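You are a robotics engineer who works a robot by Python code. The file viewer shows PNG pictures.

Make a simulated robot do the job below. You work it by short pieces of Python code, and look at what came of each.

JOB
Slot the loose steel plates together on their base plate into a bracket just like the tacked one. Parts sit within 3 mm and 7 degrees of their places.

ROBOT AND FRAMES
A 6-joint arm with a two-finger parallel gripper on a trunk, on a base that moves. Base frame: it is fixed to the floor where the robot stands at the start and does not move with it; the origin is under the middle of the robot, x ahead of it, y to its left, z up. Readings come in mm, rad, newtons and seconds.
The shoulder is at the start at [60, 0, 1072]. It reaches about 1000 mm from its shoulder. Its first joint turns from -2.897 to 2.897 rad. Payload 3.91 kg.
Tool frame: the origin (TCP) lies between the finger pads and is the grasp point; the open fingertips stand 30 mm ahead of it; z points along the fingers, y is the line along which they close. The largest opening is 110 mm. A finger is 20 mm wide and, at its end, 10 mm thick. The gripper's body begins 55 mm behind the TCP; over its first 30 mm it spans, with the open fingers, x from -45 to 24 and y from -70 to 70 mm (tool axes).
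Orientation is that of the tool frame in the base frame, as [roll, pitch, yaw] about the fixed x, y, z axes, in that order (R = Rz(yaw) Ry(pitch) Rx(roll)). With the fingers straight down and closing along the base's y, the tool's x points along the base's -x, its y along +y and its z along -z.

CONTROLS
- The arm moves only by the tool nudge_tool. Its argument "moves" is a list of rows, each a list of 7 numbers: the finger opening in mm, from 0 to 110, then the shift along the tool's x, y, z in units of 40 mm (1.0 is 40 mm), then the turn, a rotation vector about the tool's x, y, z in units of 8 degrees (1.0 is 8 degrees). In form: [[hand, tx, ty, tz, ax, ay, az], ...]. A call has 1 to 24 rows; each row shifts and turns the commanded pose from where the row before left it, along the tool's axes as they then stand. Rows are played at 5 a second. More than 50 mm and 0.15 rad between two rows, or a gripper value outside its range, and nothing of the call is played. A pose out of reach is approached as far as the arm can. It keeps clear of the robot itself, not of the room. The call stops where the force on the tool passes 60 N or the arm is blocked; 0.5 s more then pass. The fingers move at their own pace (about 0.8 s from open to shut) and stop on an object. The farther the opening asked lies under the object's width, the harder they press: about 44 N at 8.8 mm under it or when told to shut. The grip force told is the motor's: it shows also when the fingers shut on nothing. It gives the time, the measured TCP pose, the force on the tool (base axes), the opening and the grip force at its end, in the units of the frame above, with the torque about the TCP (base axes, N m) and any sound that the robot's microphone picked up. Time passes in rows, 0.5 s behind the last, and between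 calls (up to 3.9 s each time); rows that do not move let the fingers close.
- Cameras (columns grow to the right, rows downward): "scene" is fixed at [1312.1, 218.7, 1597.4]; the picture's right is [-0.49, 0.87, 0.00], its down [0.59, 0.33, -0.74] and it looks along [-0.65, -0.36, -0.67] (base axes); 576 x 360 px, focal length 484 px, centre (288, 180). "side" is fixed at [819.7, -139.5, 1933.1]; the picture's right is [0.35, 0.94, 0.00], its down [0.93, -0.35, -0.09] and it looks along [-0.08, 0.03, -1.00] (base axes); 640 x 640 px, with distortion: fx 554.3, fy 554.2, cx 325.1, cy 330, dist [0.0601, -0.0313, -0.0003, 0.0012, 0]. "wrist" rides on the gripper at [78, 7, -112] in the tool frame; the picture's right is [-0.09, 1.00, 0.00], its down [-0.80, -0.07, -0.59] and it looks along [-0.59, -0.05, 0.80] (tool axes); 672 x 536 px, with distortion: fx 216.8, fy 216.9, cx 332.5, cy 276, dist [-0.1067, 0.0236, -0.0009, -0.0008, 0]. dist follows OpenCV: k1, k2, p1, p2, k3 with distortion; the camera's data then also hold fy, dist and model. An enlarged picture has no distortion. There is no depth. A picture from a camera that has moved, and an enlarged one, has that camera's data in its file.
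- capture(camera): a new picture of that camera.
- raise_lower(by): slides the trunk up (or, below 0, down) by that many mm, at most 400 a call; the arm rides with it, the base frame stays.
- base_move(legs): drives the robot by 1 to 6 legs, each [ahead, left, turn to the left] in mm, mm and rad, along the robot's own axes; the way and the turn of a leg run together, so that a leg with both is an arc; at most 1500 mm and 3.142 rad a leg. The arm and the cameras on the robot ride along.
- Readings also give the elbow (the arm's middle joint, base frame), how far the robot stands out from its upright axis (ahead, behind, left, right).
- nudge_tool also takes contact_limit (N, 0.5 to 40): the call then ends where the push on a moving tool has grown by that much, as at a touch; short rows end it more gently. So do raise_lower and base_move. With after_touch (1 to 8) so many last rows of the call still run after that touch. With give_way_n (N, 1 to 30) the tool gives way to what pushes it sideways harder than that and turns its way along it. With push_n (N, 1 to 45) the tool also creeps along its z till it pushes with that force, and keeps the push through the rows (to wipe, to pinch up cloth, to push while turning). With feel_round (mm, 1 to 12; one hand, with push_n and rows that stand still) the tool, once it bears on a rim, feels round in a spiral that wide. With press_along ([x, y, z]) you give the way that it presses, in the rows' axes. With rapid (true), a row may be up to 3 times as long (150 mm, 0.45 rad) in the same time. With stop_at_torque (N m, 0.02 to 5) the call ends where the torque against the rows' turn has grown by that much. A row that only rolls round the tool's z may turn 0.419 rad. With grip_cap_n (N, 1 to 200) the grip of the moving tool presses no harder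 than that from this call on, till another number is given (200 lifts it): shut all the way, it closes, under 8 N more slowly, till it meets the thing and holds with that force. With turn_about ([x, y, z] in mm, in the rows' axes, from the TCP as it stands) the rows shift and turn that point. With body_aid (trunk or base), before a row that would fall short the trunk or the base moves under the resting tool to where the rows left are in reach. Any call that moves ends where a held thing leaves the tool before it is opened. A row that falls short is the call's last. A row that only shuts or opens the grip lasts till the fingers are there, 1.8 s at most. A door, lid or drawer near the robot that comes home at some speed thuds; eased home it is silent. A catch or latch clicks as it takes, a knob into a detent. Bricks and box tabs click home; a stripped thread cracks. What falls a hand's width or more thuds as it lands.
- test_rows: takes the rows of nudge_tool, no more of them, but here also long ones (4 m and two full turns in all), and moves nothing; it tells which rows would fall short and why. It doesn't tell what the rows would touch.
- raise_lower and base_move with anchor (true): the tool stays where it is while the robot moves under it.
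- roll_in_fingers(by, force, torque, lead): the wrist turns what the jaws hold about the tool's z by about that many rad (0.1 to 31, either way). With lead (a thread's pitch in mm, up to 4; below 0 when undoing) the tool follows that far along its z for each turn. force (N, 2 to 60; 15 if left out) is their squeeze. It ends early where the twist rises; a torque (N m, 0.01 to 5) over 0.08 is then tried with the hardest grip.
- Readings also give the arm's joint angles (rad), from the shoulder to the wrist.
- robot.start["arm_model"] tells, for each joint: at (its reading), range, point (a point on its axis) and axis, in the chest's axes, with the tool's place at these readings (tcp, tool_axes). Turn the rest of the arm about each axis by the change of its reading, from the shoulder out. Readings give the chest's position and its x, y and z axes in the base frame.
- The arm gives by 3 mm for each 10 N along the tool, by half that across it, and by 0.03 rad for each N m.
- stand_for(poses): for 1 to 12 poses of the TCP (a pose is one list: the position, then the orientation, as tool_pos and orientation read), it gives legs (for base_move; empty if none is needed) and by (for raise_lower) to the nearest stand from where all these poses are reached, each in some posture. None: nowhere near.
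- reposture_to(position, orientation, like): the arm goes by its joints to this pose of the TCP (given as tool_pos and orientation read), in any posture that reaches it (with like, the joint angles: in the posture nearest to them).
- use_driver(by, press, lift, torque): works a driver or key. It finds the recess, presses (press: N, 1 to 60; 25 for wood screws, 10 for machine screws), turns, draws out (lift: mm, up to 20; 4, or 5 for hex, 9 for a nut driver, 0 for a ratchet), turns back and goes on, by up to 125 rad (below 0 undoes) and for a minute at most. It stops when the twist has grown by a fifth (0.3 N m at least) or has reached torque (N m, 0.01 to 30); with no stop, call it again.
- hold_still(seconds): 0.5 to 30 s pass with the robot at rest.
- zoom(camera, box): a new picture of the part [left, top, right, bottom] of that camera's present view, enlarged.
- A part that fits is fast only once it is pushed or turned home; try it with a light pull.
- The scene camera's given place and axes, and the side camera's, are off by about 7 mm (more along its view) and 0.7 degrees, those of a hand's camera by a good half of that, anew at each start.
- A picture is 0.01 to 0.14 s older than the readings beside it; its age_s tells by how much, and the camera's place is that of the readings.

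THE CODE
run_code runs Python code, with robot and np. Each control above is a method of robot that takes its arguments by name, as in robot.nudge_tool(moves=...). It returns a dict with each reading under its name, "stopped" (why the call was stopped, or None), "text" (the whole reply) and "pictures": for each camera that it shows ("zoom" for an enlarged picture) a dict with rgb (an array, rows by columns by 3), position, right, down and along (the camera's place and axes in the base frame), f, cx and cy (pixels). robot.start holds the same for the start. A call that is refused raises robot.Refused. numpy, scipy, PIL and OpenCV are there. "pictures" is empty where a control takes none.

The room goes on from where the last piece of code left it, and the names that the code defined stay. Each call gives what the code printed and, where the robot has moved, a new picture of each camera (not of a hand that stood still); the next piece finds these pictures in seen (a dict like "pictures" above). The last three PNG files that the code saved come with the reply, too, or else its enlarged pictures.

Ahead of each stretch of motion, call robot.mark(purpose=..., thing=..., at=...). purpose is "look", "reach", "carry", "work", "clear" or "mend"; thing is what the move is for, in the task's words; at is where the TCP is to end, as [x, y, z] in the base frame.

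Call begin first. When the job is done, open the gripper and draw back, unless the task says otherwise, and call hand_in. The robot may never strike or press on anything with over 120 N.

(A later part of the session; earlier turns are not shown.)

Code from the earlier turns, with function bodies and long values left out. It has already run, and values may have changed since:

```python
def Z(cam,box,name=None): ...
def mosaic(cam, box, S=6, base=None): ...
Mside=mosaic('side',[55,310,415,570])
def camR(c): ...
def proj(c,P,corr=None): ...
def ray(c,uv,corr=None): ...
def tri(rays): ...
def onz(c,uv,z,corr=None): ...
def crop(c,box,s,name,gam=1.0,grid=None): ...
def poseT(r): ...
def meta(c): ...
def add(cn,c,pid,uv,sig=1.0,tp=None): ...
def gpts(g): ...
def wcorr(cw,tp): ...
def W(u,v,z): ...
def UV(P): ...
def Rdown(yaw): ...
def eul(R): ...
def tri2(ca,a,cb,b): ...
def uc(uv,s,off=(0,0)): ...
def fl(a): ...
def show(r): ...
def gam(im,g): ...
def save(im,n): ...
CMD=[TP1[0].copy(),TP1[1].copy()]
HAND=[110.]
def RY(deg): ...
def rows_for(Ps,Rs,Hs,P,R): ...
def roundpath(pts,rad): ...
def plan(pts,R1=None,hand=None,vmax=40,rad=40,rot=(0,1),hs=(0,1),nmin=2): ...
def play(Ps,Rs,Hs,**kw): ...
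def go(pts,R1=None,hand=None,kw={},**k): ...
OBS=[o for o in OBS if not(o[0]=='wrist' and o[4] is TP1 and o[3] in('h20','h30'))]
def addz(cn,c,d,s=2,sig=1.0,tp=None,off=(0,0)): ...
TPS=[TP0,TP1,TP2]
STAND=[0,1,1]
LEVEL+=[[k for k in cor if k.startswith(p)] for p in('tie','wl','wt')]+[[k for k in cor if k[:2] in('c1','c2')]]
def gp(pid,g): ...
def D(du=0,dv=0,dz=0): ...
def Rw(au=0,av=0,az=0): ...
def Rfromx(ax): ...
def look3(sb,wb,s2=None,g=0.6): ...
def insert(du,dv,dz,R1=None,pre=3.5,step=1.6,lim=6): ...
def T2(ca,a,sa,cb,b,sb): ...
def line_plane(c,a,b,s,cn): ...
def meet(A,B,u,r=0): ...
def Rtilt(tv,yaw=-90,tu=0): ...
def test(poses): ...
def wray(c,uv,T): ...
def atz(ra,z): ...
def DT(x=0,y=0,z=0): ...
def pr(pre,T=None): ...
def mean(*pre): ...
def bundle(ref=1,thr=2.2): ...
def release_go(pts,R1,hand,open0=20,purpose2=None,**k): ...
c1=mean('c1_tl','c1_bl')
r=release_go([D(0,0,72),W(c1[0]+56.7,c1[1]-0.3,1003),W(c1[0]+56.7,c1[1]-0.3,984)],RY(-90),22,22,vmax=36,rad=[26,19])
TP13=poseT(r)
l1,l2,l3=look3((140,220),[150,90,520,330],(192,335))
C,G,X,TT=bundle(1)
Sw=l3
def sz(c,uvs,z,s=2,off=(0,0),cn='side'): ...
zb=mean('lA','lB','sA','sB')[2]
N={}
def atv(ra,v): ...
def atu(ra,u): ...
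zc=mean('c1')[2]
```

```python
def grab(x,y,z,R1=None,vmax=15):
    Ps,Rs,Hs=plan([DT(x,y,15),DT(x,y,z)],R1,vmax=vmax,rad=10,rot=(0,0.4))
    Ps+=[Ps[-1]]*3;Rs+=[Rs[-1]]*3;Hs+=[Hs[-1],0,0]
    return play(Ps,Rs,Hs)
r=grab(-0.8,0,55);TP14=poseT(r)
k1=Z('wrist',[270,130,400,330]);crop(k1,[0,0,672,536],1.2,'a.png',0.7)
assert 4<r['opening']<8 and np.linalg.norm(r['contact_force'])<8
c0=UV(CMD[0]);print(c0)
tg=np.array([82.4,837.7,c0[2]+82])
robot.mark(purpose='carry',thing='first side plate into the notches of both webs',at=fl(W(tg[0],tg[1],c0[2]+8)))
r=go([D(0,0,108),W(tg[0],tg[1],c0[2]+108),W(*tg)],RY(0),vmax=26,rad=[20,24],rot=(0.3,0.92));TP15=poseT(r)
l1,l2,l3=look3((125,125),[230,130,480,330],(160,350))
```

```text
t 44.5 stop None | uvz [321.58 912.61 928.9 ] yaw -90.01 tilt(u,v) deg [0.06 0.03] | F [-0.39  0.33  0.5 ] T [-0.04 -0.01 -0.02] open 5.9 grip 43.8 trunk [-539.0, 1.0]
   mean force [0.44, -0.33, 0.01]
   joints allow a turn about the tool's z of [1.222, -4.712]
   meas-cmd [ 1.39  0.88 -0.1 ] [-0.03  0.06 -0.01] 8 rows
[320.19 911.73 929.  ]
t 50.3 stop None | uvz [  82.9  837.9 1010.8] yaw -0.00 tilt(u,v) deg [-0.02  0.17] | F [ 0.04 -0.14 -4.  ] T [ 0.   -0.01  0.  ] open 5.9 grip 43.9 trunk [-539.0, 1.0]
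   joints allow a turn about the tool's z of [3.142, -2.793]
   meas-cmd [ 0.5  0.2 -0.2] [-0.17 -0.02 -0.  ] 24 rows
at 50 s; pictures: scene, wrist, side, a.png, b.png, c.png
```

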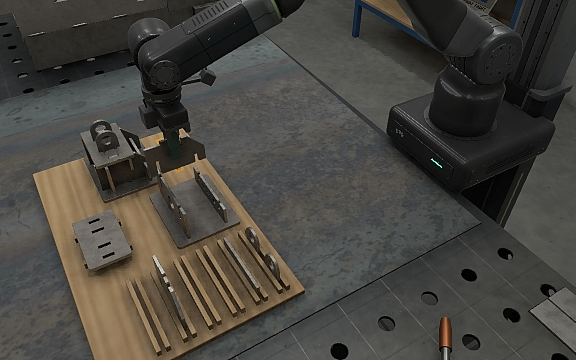

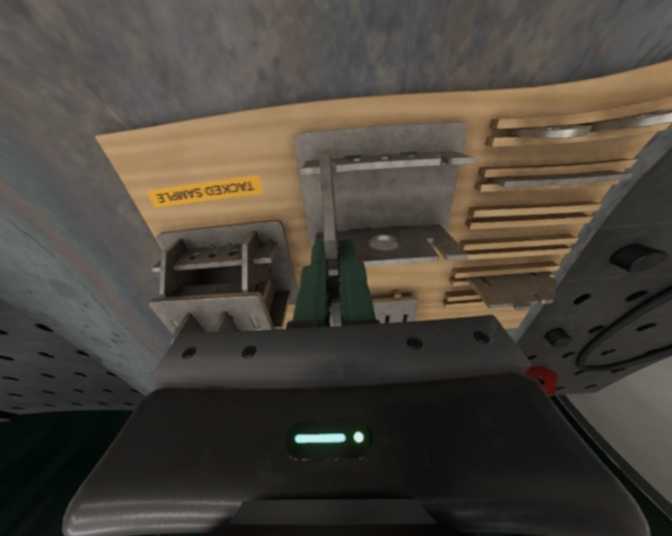

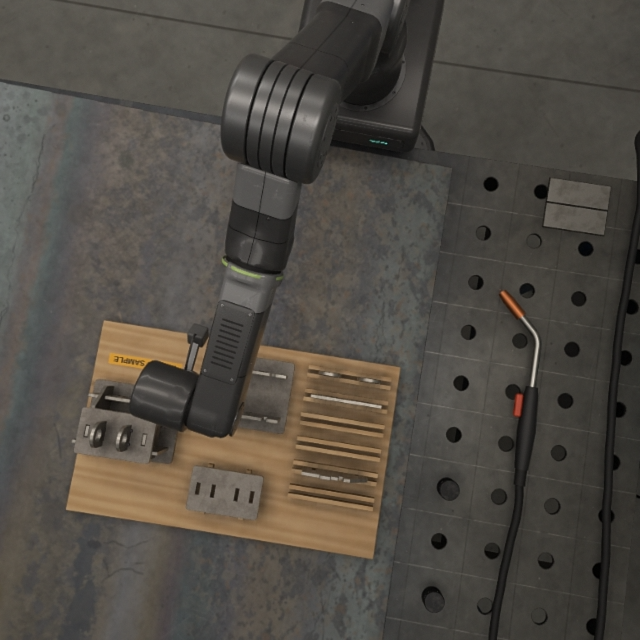

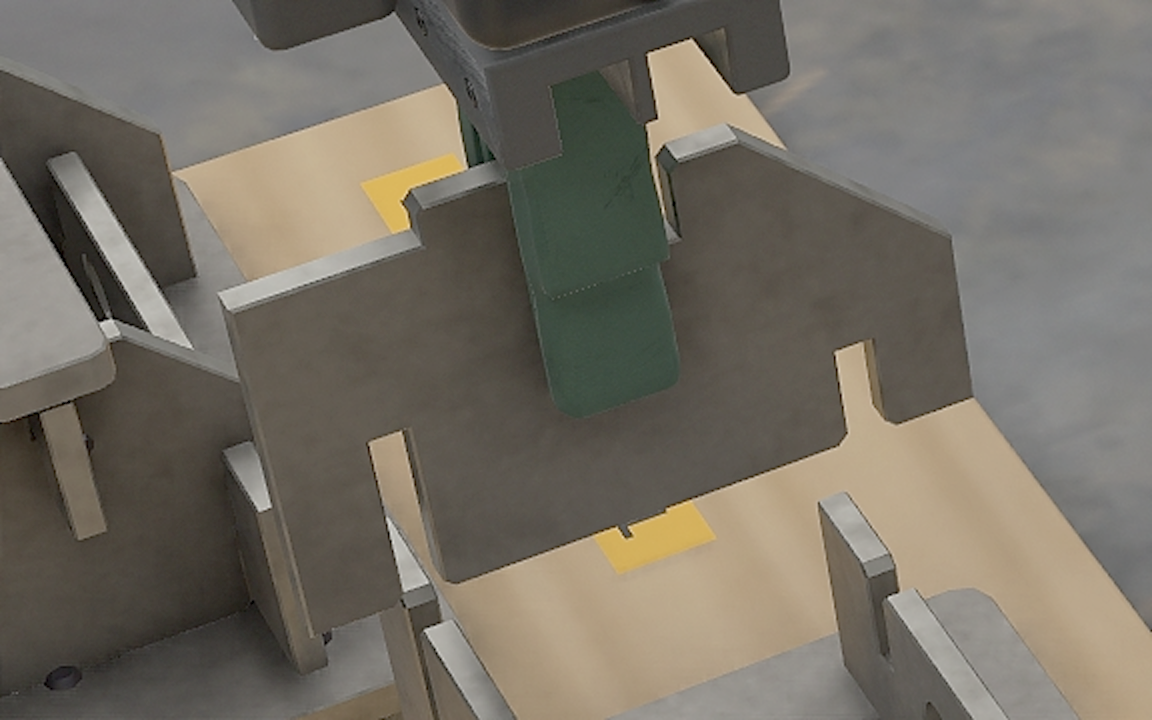

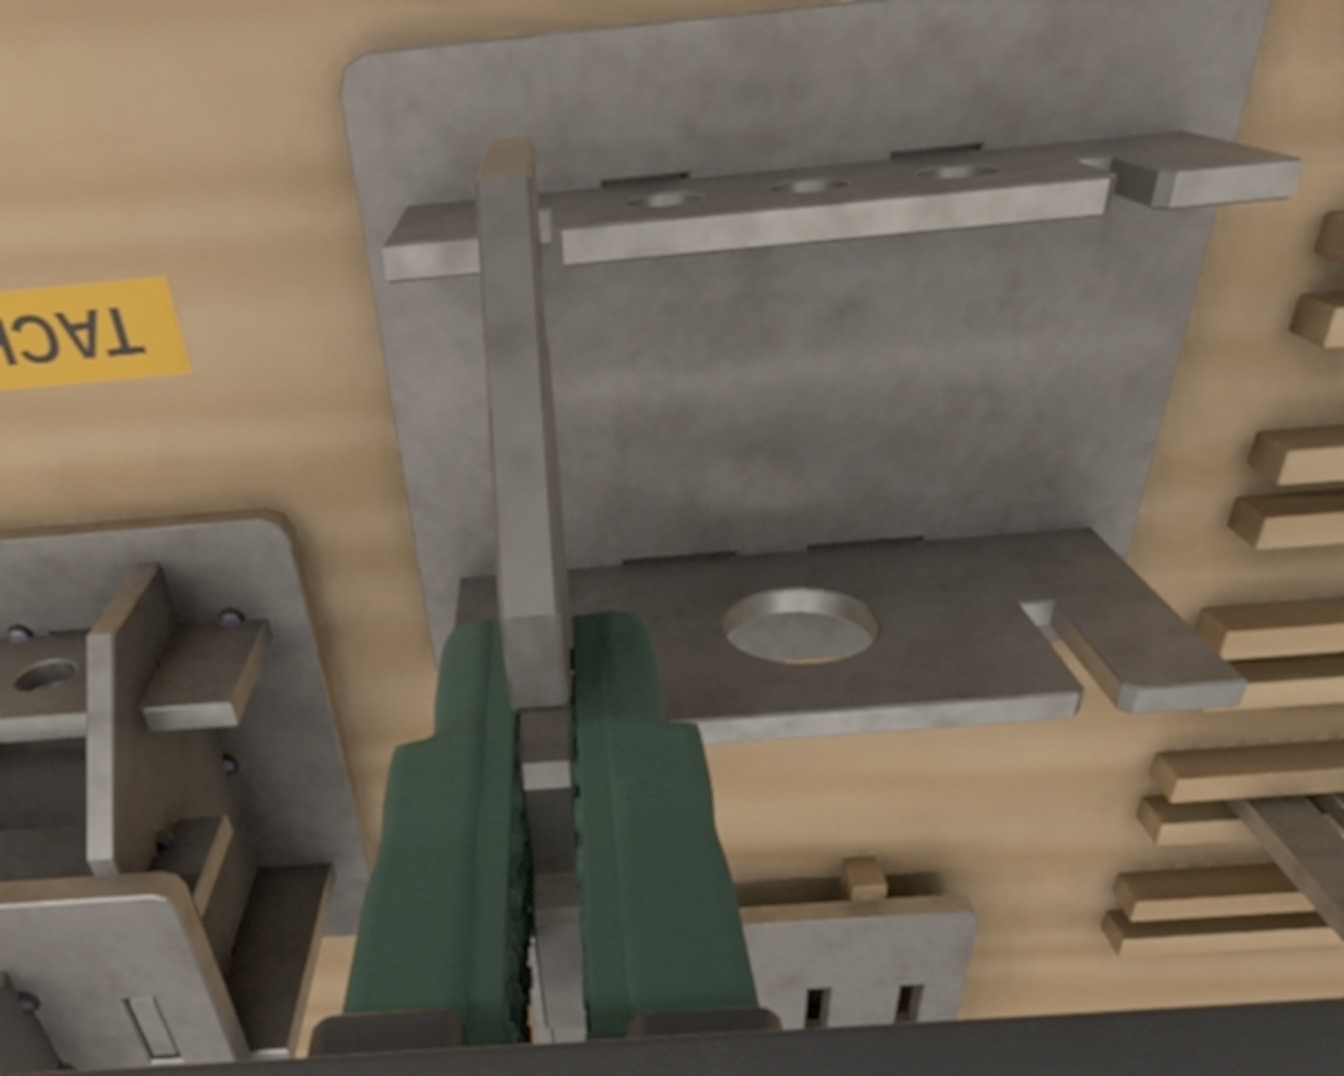

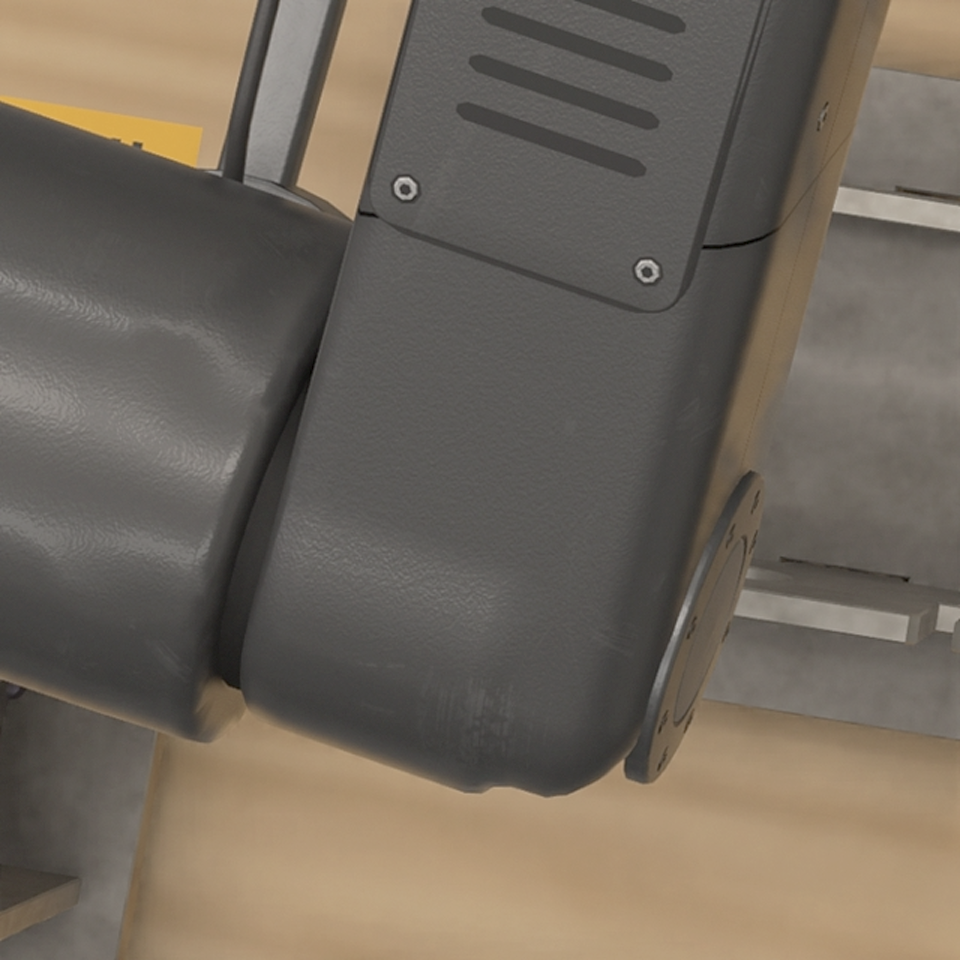

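```python
addz('side',Sw,{'T_tr':(1033,1035),'T_br':(1028,1070),'T_n2t':(828,1002),'T_n2b':(823,1037),'T_n1t':(227,906),'T_n1b':(221,941),'bc3':(197,189)})
addz('scene',l1,{'T_n1t':(452,620),'T_n1b':(425,630)})
addz('scene',l1,{'gC':(421,22),'gD':(471,93)},tp=TP15,sig=1.5)
addz('scene',l1,{'k_a':(737,141),'k_a2':(724,124),'k_b':(951,236),'k_c':(973,397)})
addz('wrist',l2,{'k_a':(553,614),'k_a2':(503,618),'k_b':(527,176),'k_c':(531,139),'L_tl':(385,249),'L_bl':(387,281),'L_tr':(1299,157),'L_br':(1290,196),'T_tr':(1247,681),'T_br':(1238,703),'T_n2t':(1079,690),'T_n2b':(1074,713),'lab2':(166,277),'bc3':(345,68)},tp=TP15)
LEVEL+=[['T_tr','T_br','T_n2t','T_n2b','T_n1t','T_n1b'],['L_tl','L_bl','L_tr','L_br']];LEVEL[1].append('bc3')
TPS.append(TP15);STAND.append(2)
C,G,X,TT=bundle(1);pr('k_');pr('T_')
P,R=TT[-1];print(UV(P),np.degrees(UV(R.T)))
def notches():
    zb=mean('lA','lB','sA','sB')[2]
    N['L1']=sz(Sw,[(290,358),(286,392),(358,369),(353,403)],zb+40);N['L2']=sz(Sw,[(939,461),(934,495),(1007,473),(1002,507)],zb+40)
    N['T1']=sz(Sw,[(156,895),(150,930),(227,906),(221,941)],zb+70);N['T2']=sz(Sw,[(828,1002),(823,1037),(899,1015),(894,1049)],zb+70)
    for k,v in N.items(): print(k,v.mean(0),'tool',TT[-1][1].T@(W(*v.mean(0))-TT[-1][0]))
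notches()
def ontool(c,uv,y,T=None,s=2,cn='scene'):
    P,R=TT[-1] if T is None else T
    p,d=ray(c,uc(uv,s),C[cn]);p=R.T@(p-P);d=R.T@d;q=p+d*(y-p[1])/d[1];return q,UV(P+R@q)
for uv in((232,311),(314,635),(368,442),(411,427),(834,351),(873,338),(973,397)): print(uv,*ontool(l1,uv,2.8))
```

```text
wrist wl_bl 1 [2.63 1.91]; wrist gt+-6 3 [ 2.64 -0.48]; 
cost 86.22810438513382 523
vis-read [-0.59  0.34  0.27] [ 0.02 -0.   -0.08] vis-cmd [-0.09  0.54  0.07]
k_a [  84.74  809.41 1017.2 ] [28.81  2.39 -6.21]
k_a2 [  79.7   809.41 1017.32] [28.81 -2.66 -6.32]
k_b [ 85.04 775.34 983.54] [62.98  2.65 27.36]
k_c [ 85.15 775.48 947.98] [62.93  2.78 62.92]
T_br [208.12 877.52 943.44] [-38.92 125.9   67.68]
T_n1b [ 88.3  877.45 943.48] [-39.02   6.08  67.69]
T_n1t [ 88.26 872.47 943.46] [-34.05   6.03  67.69]
T_n2b [177.87 877.34 943.45] [-38.78  95.65  67.68]
T_n2t [177.75 872.23 943.45] [-33.67  95.52  67.66]
T_tr [208.1  872.48 943.49] [-33.88 125.87  67.61]
[  82.31  838.24 1011.07] [[  0.09 -57.3   -0.15]
 [ 57.3    0.09  -0.03]
 [ -0.03   0.15 -57.3 ]]
L1 [ 83.05 794.82 913.72] tool [43.68  0.72 97.23]
L2 [183.05 794.88 913.72] tool [ 43.77 100.72  97.19]
T1 [ 83.07 874.97 943.72] tool [-36.55   0.84  67.44]
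T2 [183.03 874.98 943.72] tool [-36.41 100.8   67.4 ]
(232, 311) [-56.46   2.8   -6.13] [  85.03  894.69 1017.35]
(314, 635) [-56.19   2.8   63.26] [ 85.   894.6  947.95]
(368, 442) [-40.38   2.8   28.07] [ 85.04 878.69 983.1 ]
(411, 427) [-33.05   2.8   28.05] [ 85.05 871.36 983.1 ]
(834, 351) [39.5   2.8  42.63] [ 85.15 798.85 968.33]
(873, 338) [46.65  2.8  42.78] [ 85.16 791.71 968.16]
(973, 397) [62.88  2.8  62.89] [ 85.17 775.53 948.02]
at 50 s; pictures: none, as the robot has not moved
```

```python
def slide(du,dv,depths,R1=None,lim=7):
    R1=CMD[1] if R1 is None else R1
    Ps=[D(du,dv,-d) for d in depths]
    return play(Ps,[R1]*len(Ps),[HAND[0]]*len(Ps),contact_limit=lim)
dep=list(np.linspace(3,36,8))+list(np.linspace(39,69.5,11))+[71.5,73,74.2,75.2]
r=slide(0.78,-0.3,dep);TP16=poseT(r)
l1,l2,_=look3((128,155),[230,130,480,330])
```

```text
t 55.1 stop None | uvz [ 83.71 837.09 936.  ] yaw -0.00 tilt(u,v) deg [-0.02  0.06] | F [-0.95 -1.07  0.6 ] T [-0.13 -0.03 -0.04] open 5.9 grip 43.4 trunk [-539.0, 1.0]
   joints allow a turn about the tool's z of [3.142, -2.793]
   meas-cmd [ 0.53 -0.31  0.2 ] [-0.06 -0.02 -0.  ] 23 rows
at 55 s; pictures: scene, wrist, side, a.png, b.png
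```

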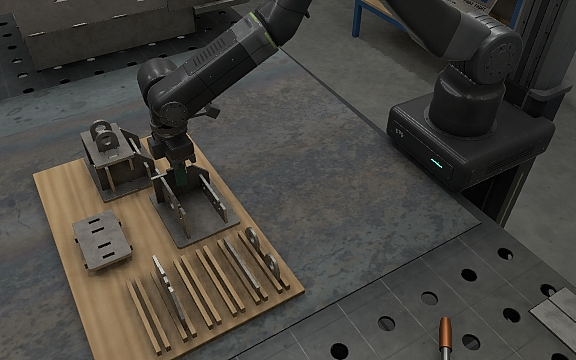

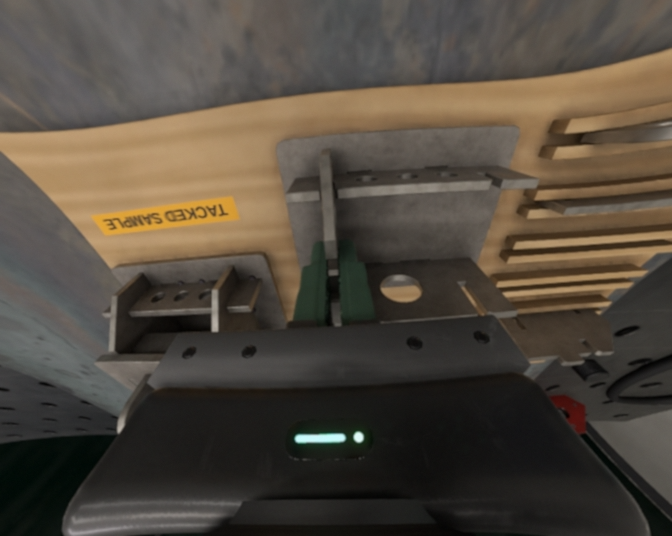

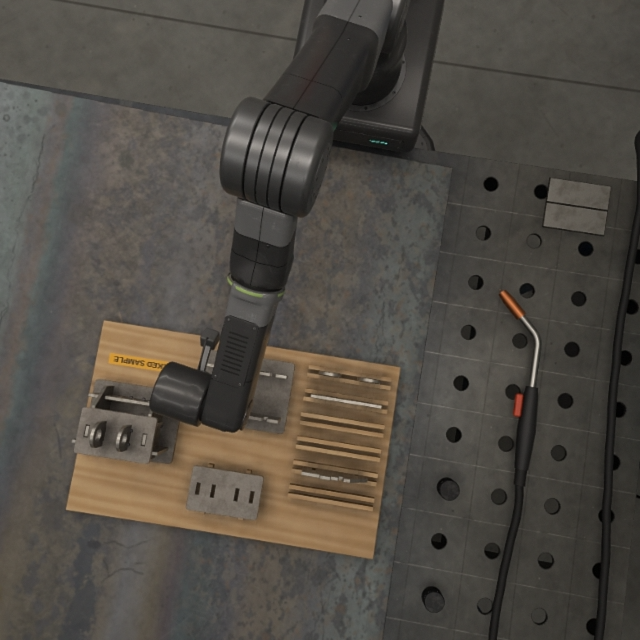

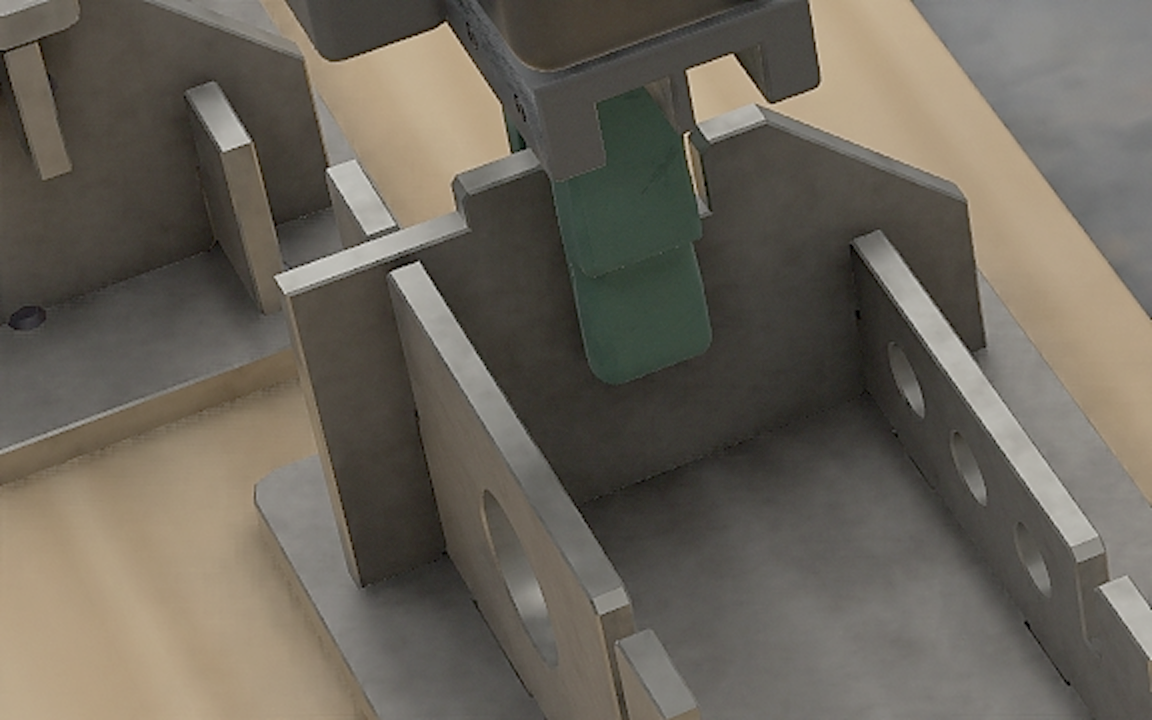

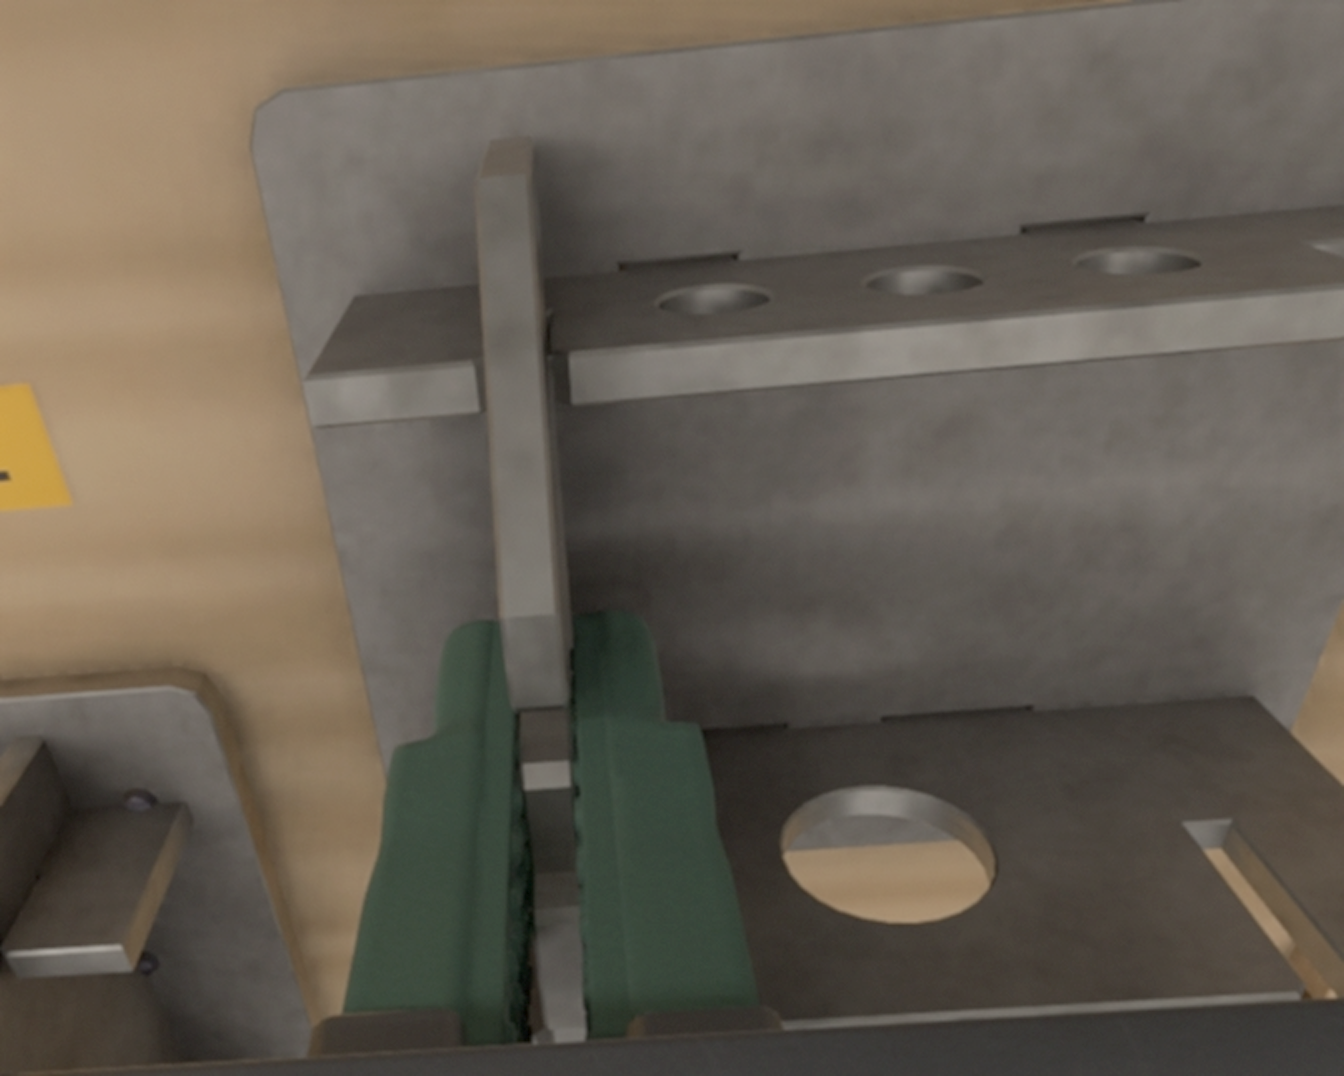

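```python
c2=mean('c2_tl','c2_bl');print(c2,mean('c2_tr','c2_br'))
robot.mark(purpose='reach',thing='second side plate',at=fl(W(c2[0]+57,c2[1],c2[2]-5)))
r=release_go([D(0,0,76),W(c2[0]+56,c2[1]-0.2,1005),W(c2[0]+56,c2[1]-0.2,984)],RY(-90),22,22,vmax=36,rad=[22,21],rot=(0.18,0.9));TP17=poseT(r)
l1,l2,l3=look3((115,232),[190,90,480,310],(192,335))
crop(l3,[0,0,640,640],2,'c.png',0.8)
```

```text
[264.59 956.83 935.71] [350.4  956.86 935.71]
t 61.0 stop None | uvz [321.56 957.08 985.3 ] yaw -89.67 tilt(u,v) deg [-0.12 -0.26] | F [ 0.43 -1.28  1.5 ] T [-0.02  0.01  0.  ] open 21.7 grip 0.0 trunk [-539.0, 1.0]
   joints allow a turn about the tool's z of [1.222, -4.712]
   meas-cmd [0.97 0.44 1.3 ] [ 0.26 -0.12  0.33] 23 rows
at 61 s; pictures: scene, wrist, side, a.png, b.png, c.png
```

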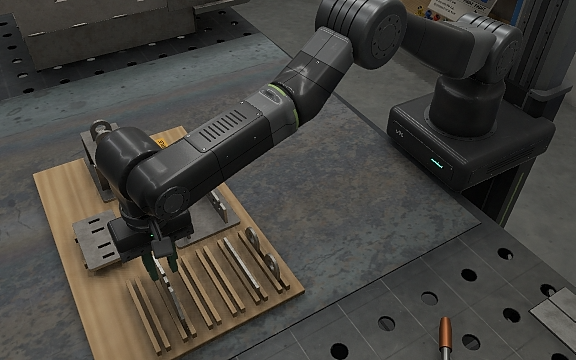

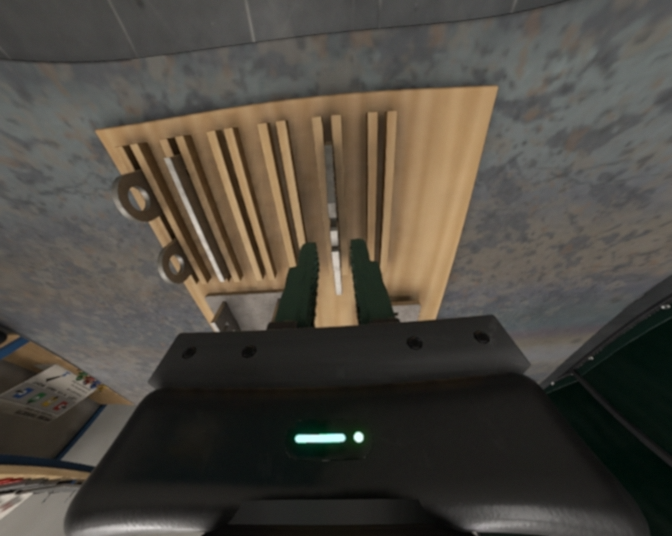

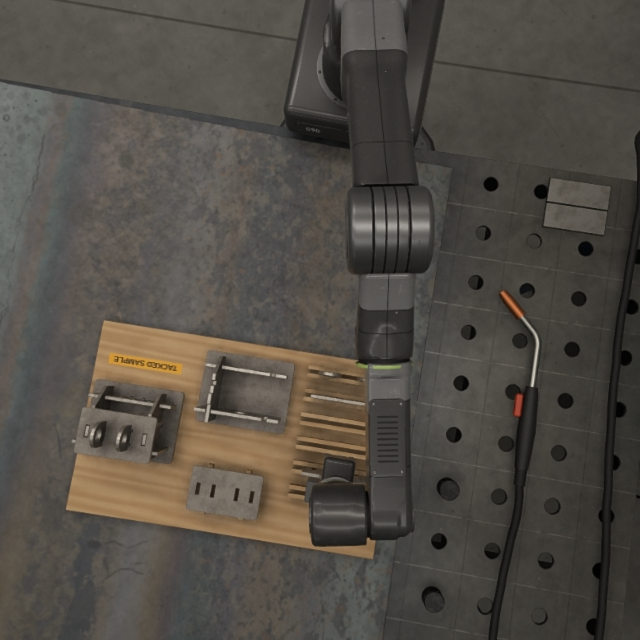

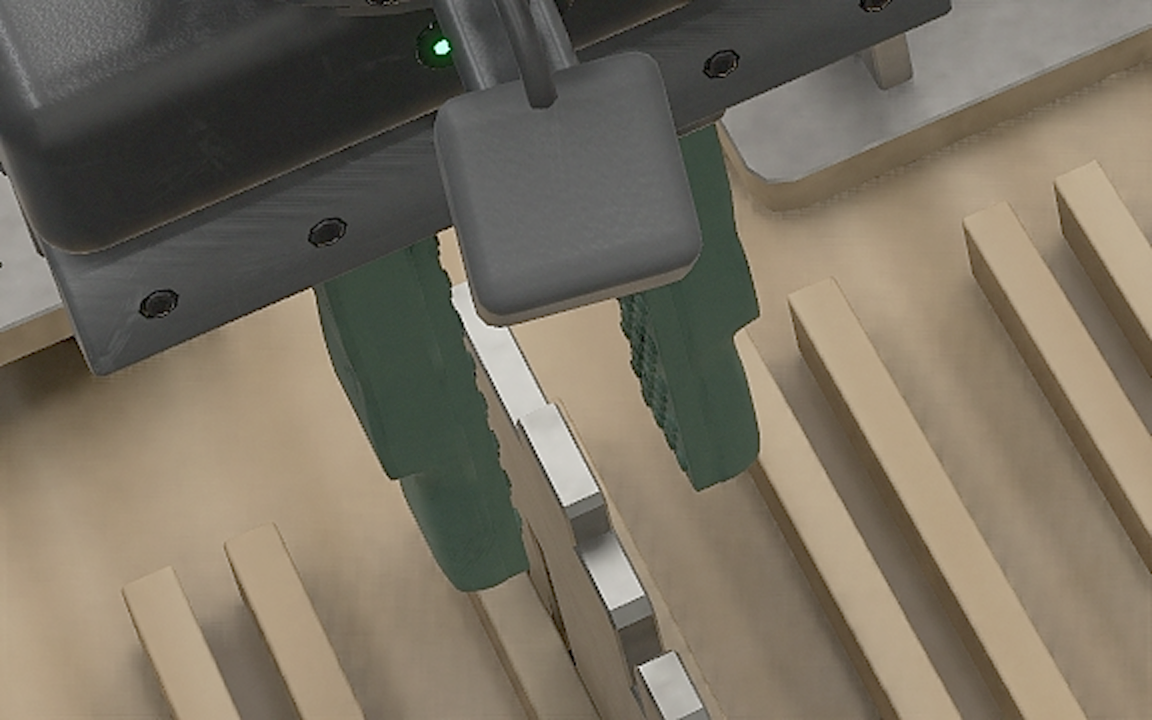

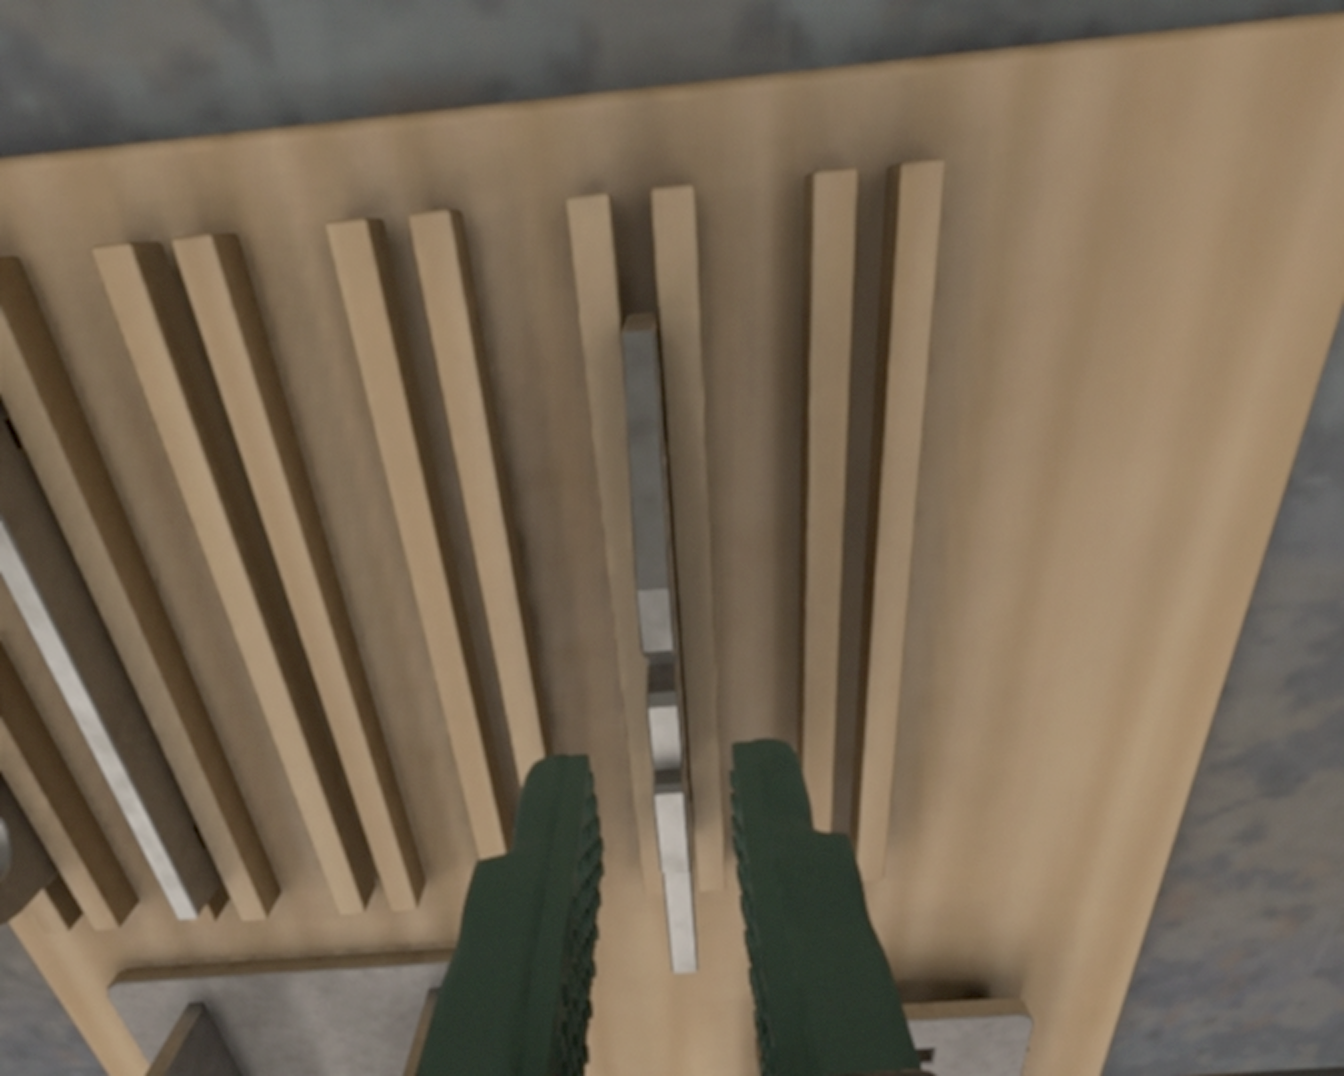

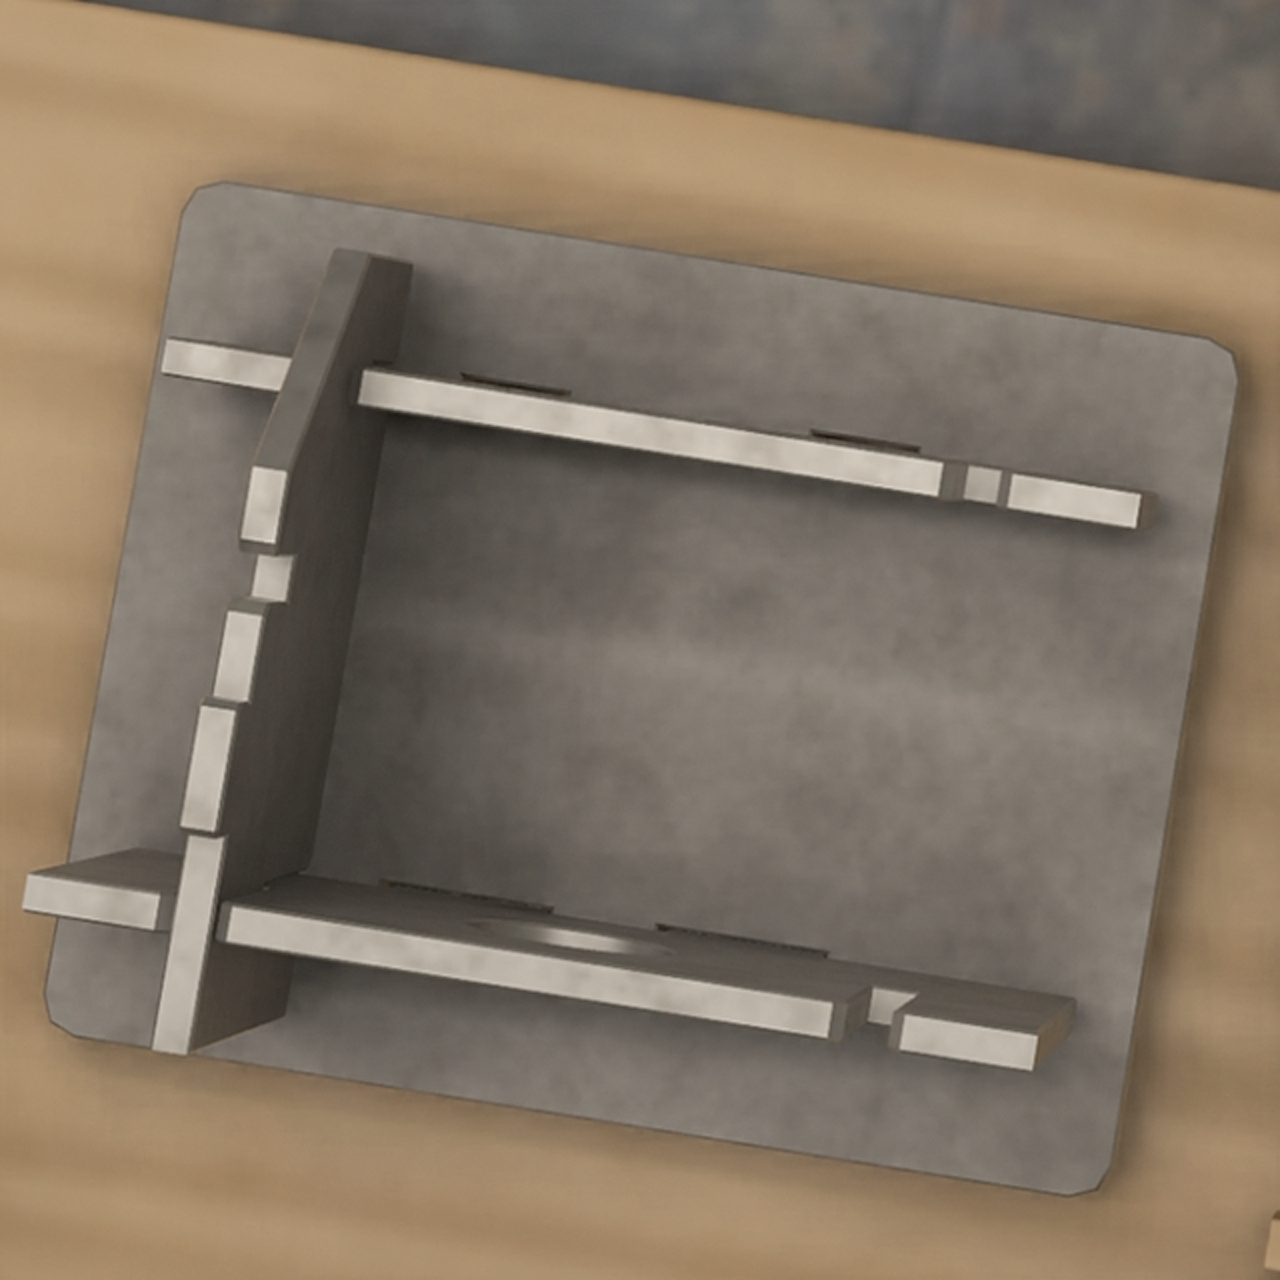

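```python
addz('scene',l1,{'gH':(158.5,304),'gG':(327.5,233),'gF':(722,64),'gt++21.8':(527,571),'gt+-21.8':(696,491)},tp=TP17)
addz('wrist',l2,{'c2_tr':(639,591),'c2_br':(667,589),'c2_tl':(674,973),'c2_bl':(696,972),'tie_tl':(179,919),'tie_bl':(198,918)},tp=TP17)
Sw2=l3
addz('side',Sw2,{'L2_tr':(1141,493),'L2_br':(1136,528),'L2_tl':(167,338),'L2_bl':(162,372),'T2_tr':(1038,1035),'T2_br':(1033,1070),'T2_n2t':(833,1003),'T2_n2b':(828,1038),'T2_n1t':(233,906),'T2_n1b':(227,941),'L2_n2t':(944,462),'L2_n2b':(939,496)})
zb=mean('lA','lB','sA','sB')[2]
for o in OBS[-12:]: X[o[3]]=onz(o[1],o[2],zb+(40 if o[3][0]=='L' else 70),C['side'])
LEVEL[-2]+=[o[3] for o in OBS[-12:] if o[3][0]=='T'];LEVEL[-1]+=[o[3] for o in OBS[-12:] if o[3][0]=='L']
TPS.append(TP17);STAND.append(2)
C,G,X,TT=bundle(1);pr('c2');print(np.degrees(UV(TT[-1][1].T)))
def notches():
    zb=mean('lA','lB','sA','sB')[2]
    N.clear();N['L2']=sz(Sw2,[(944,462),(939,496),(1011,473),(1006,507)],zb+40)
    N['T2']=sz(Sw2,[(833,1003),(828,1038),(904,1015),(899,1050)],zb+70)
    for k,v in N.items(): print(k,v.mean(0),'tool',TT[-1][1].T@(W(*v.mean(0))-TT[-1][0]))
notches()
print(sz(Sw2,[(253,466),(287,471),(153,1048),(187,1054)],zb+70),sz(Sw2,[(412,265),(285,1015)],zb))
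```

```text
wrist wl_bl 1 [2.64 1.92]; wrist gt+-6 3 [ 2.66 -0.54]; 
cost 89.4480204632134 545
vis-read [-0.1  -0.5  -0.63] [-0.11 -0.1  -0.02] vis-cmd [ 0.87 -0.06  0.67]
c2_bl [264.54 959.36 935.87] [-56.76   2.61  49.  ]
c2_br [350.43 959.39 935.9 ] [29.13  3.11 48.66]
c2_tl [264.6  954.24 935.86] [-56.67  -2.51  49.03]
c2_tr [350.41 954.32 935.82] [29.14 -1.97 48.75]
[[ 57.29  -0.31  -0.21]
 [  0.31  57.29  -0.15]
 [ -0.21  -0.15 -57.3 ]]
L2 [183.76 794.81 913.87] tool [-136.55 -162.32   71.74]
T2 [183.78 874.94 943.87] tool [-137.08  -82.28   41.52]
[[ 80.98 808.38 943.72]
 [ 86.06 808.32 943.72]
 [ 81.19 894.32 943.72]
 [ 86.26 894.39 943.72]] [[ 86.32 775.05 873.72]
 [ 86.72 893.94 873.72]]
at 61 s; pictures: none, as the robot has not moved
```

```python
r=grab(0.2,0.4,54);TP18=poseT(r)
assert 4<r['opening']<8 and np.linalg.norm(r['contact_force'])<8
c0=UV(CMD[0]);print(c0)
tg=np.array([183.3,837.5,c0[2]+82])
robot.mark(purpose='carry',thing='second side plate into the notches of both webs',at=fl(W(tg[0],tg[1],c0[2]+8)))
r=go([D(0,0,98),W(tg[0],tg[1],c0[2]+102),W(*tg)],RY(0),vmax=26,rad=[45,19],rot=(0.14,0.93));TP19=poseT(r)
l1,l2,_=look3((140,152),[190,120,440,320])
```

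```text
t 63.0 stop None | uvz [320.18 956.47 931.9 ] yaw -89.73 tilt(u,v) deg [0.34 0.09] | F [-0.64  0.7  -0.9 ] T [-0.05 -0.02  0.01] open 6.0 grip 43.9 trunk [-539.0, 1.0]
   mean force [0.54, -0.22, 0.1]
   joints allow a turn about the tool's z of [1.222, -4.712]
   meas-cmd [-0.61 -0.56  1.9 ] [-0.09  0.34  0.27] 8 rows
[320.79 957.03 930.  ]
t 67.2 stop None | uvz [ 183.25  837.8  1012.1 ] yaw 0.34 tilt(u,v) deg [-0.15 -0.17] | F [ 0.1  -0.63 -4.1 ] T [ 0.02 -0.01 -0.02] open 6.0 grip 44.0 trunk [-539.0, 1.0]
   joints allow a turn about the tool's z of [2.967, -2.967]
   meas-cmd [-0.05  0.3   0.1 ] [ 0.17 -0.15  0.34] 19 rows
at 67 s; pictures: scene, wrist, side, a.png, b.png
```

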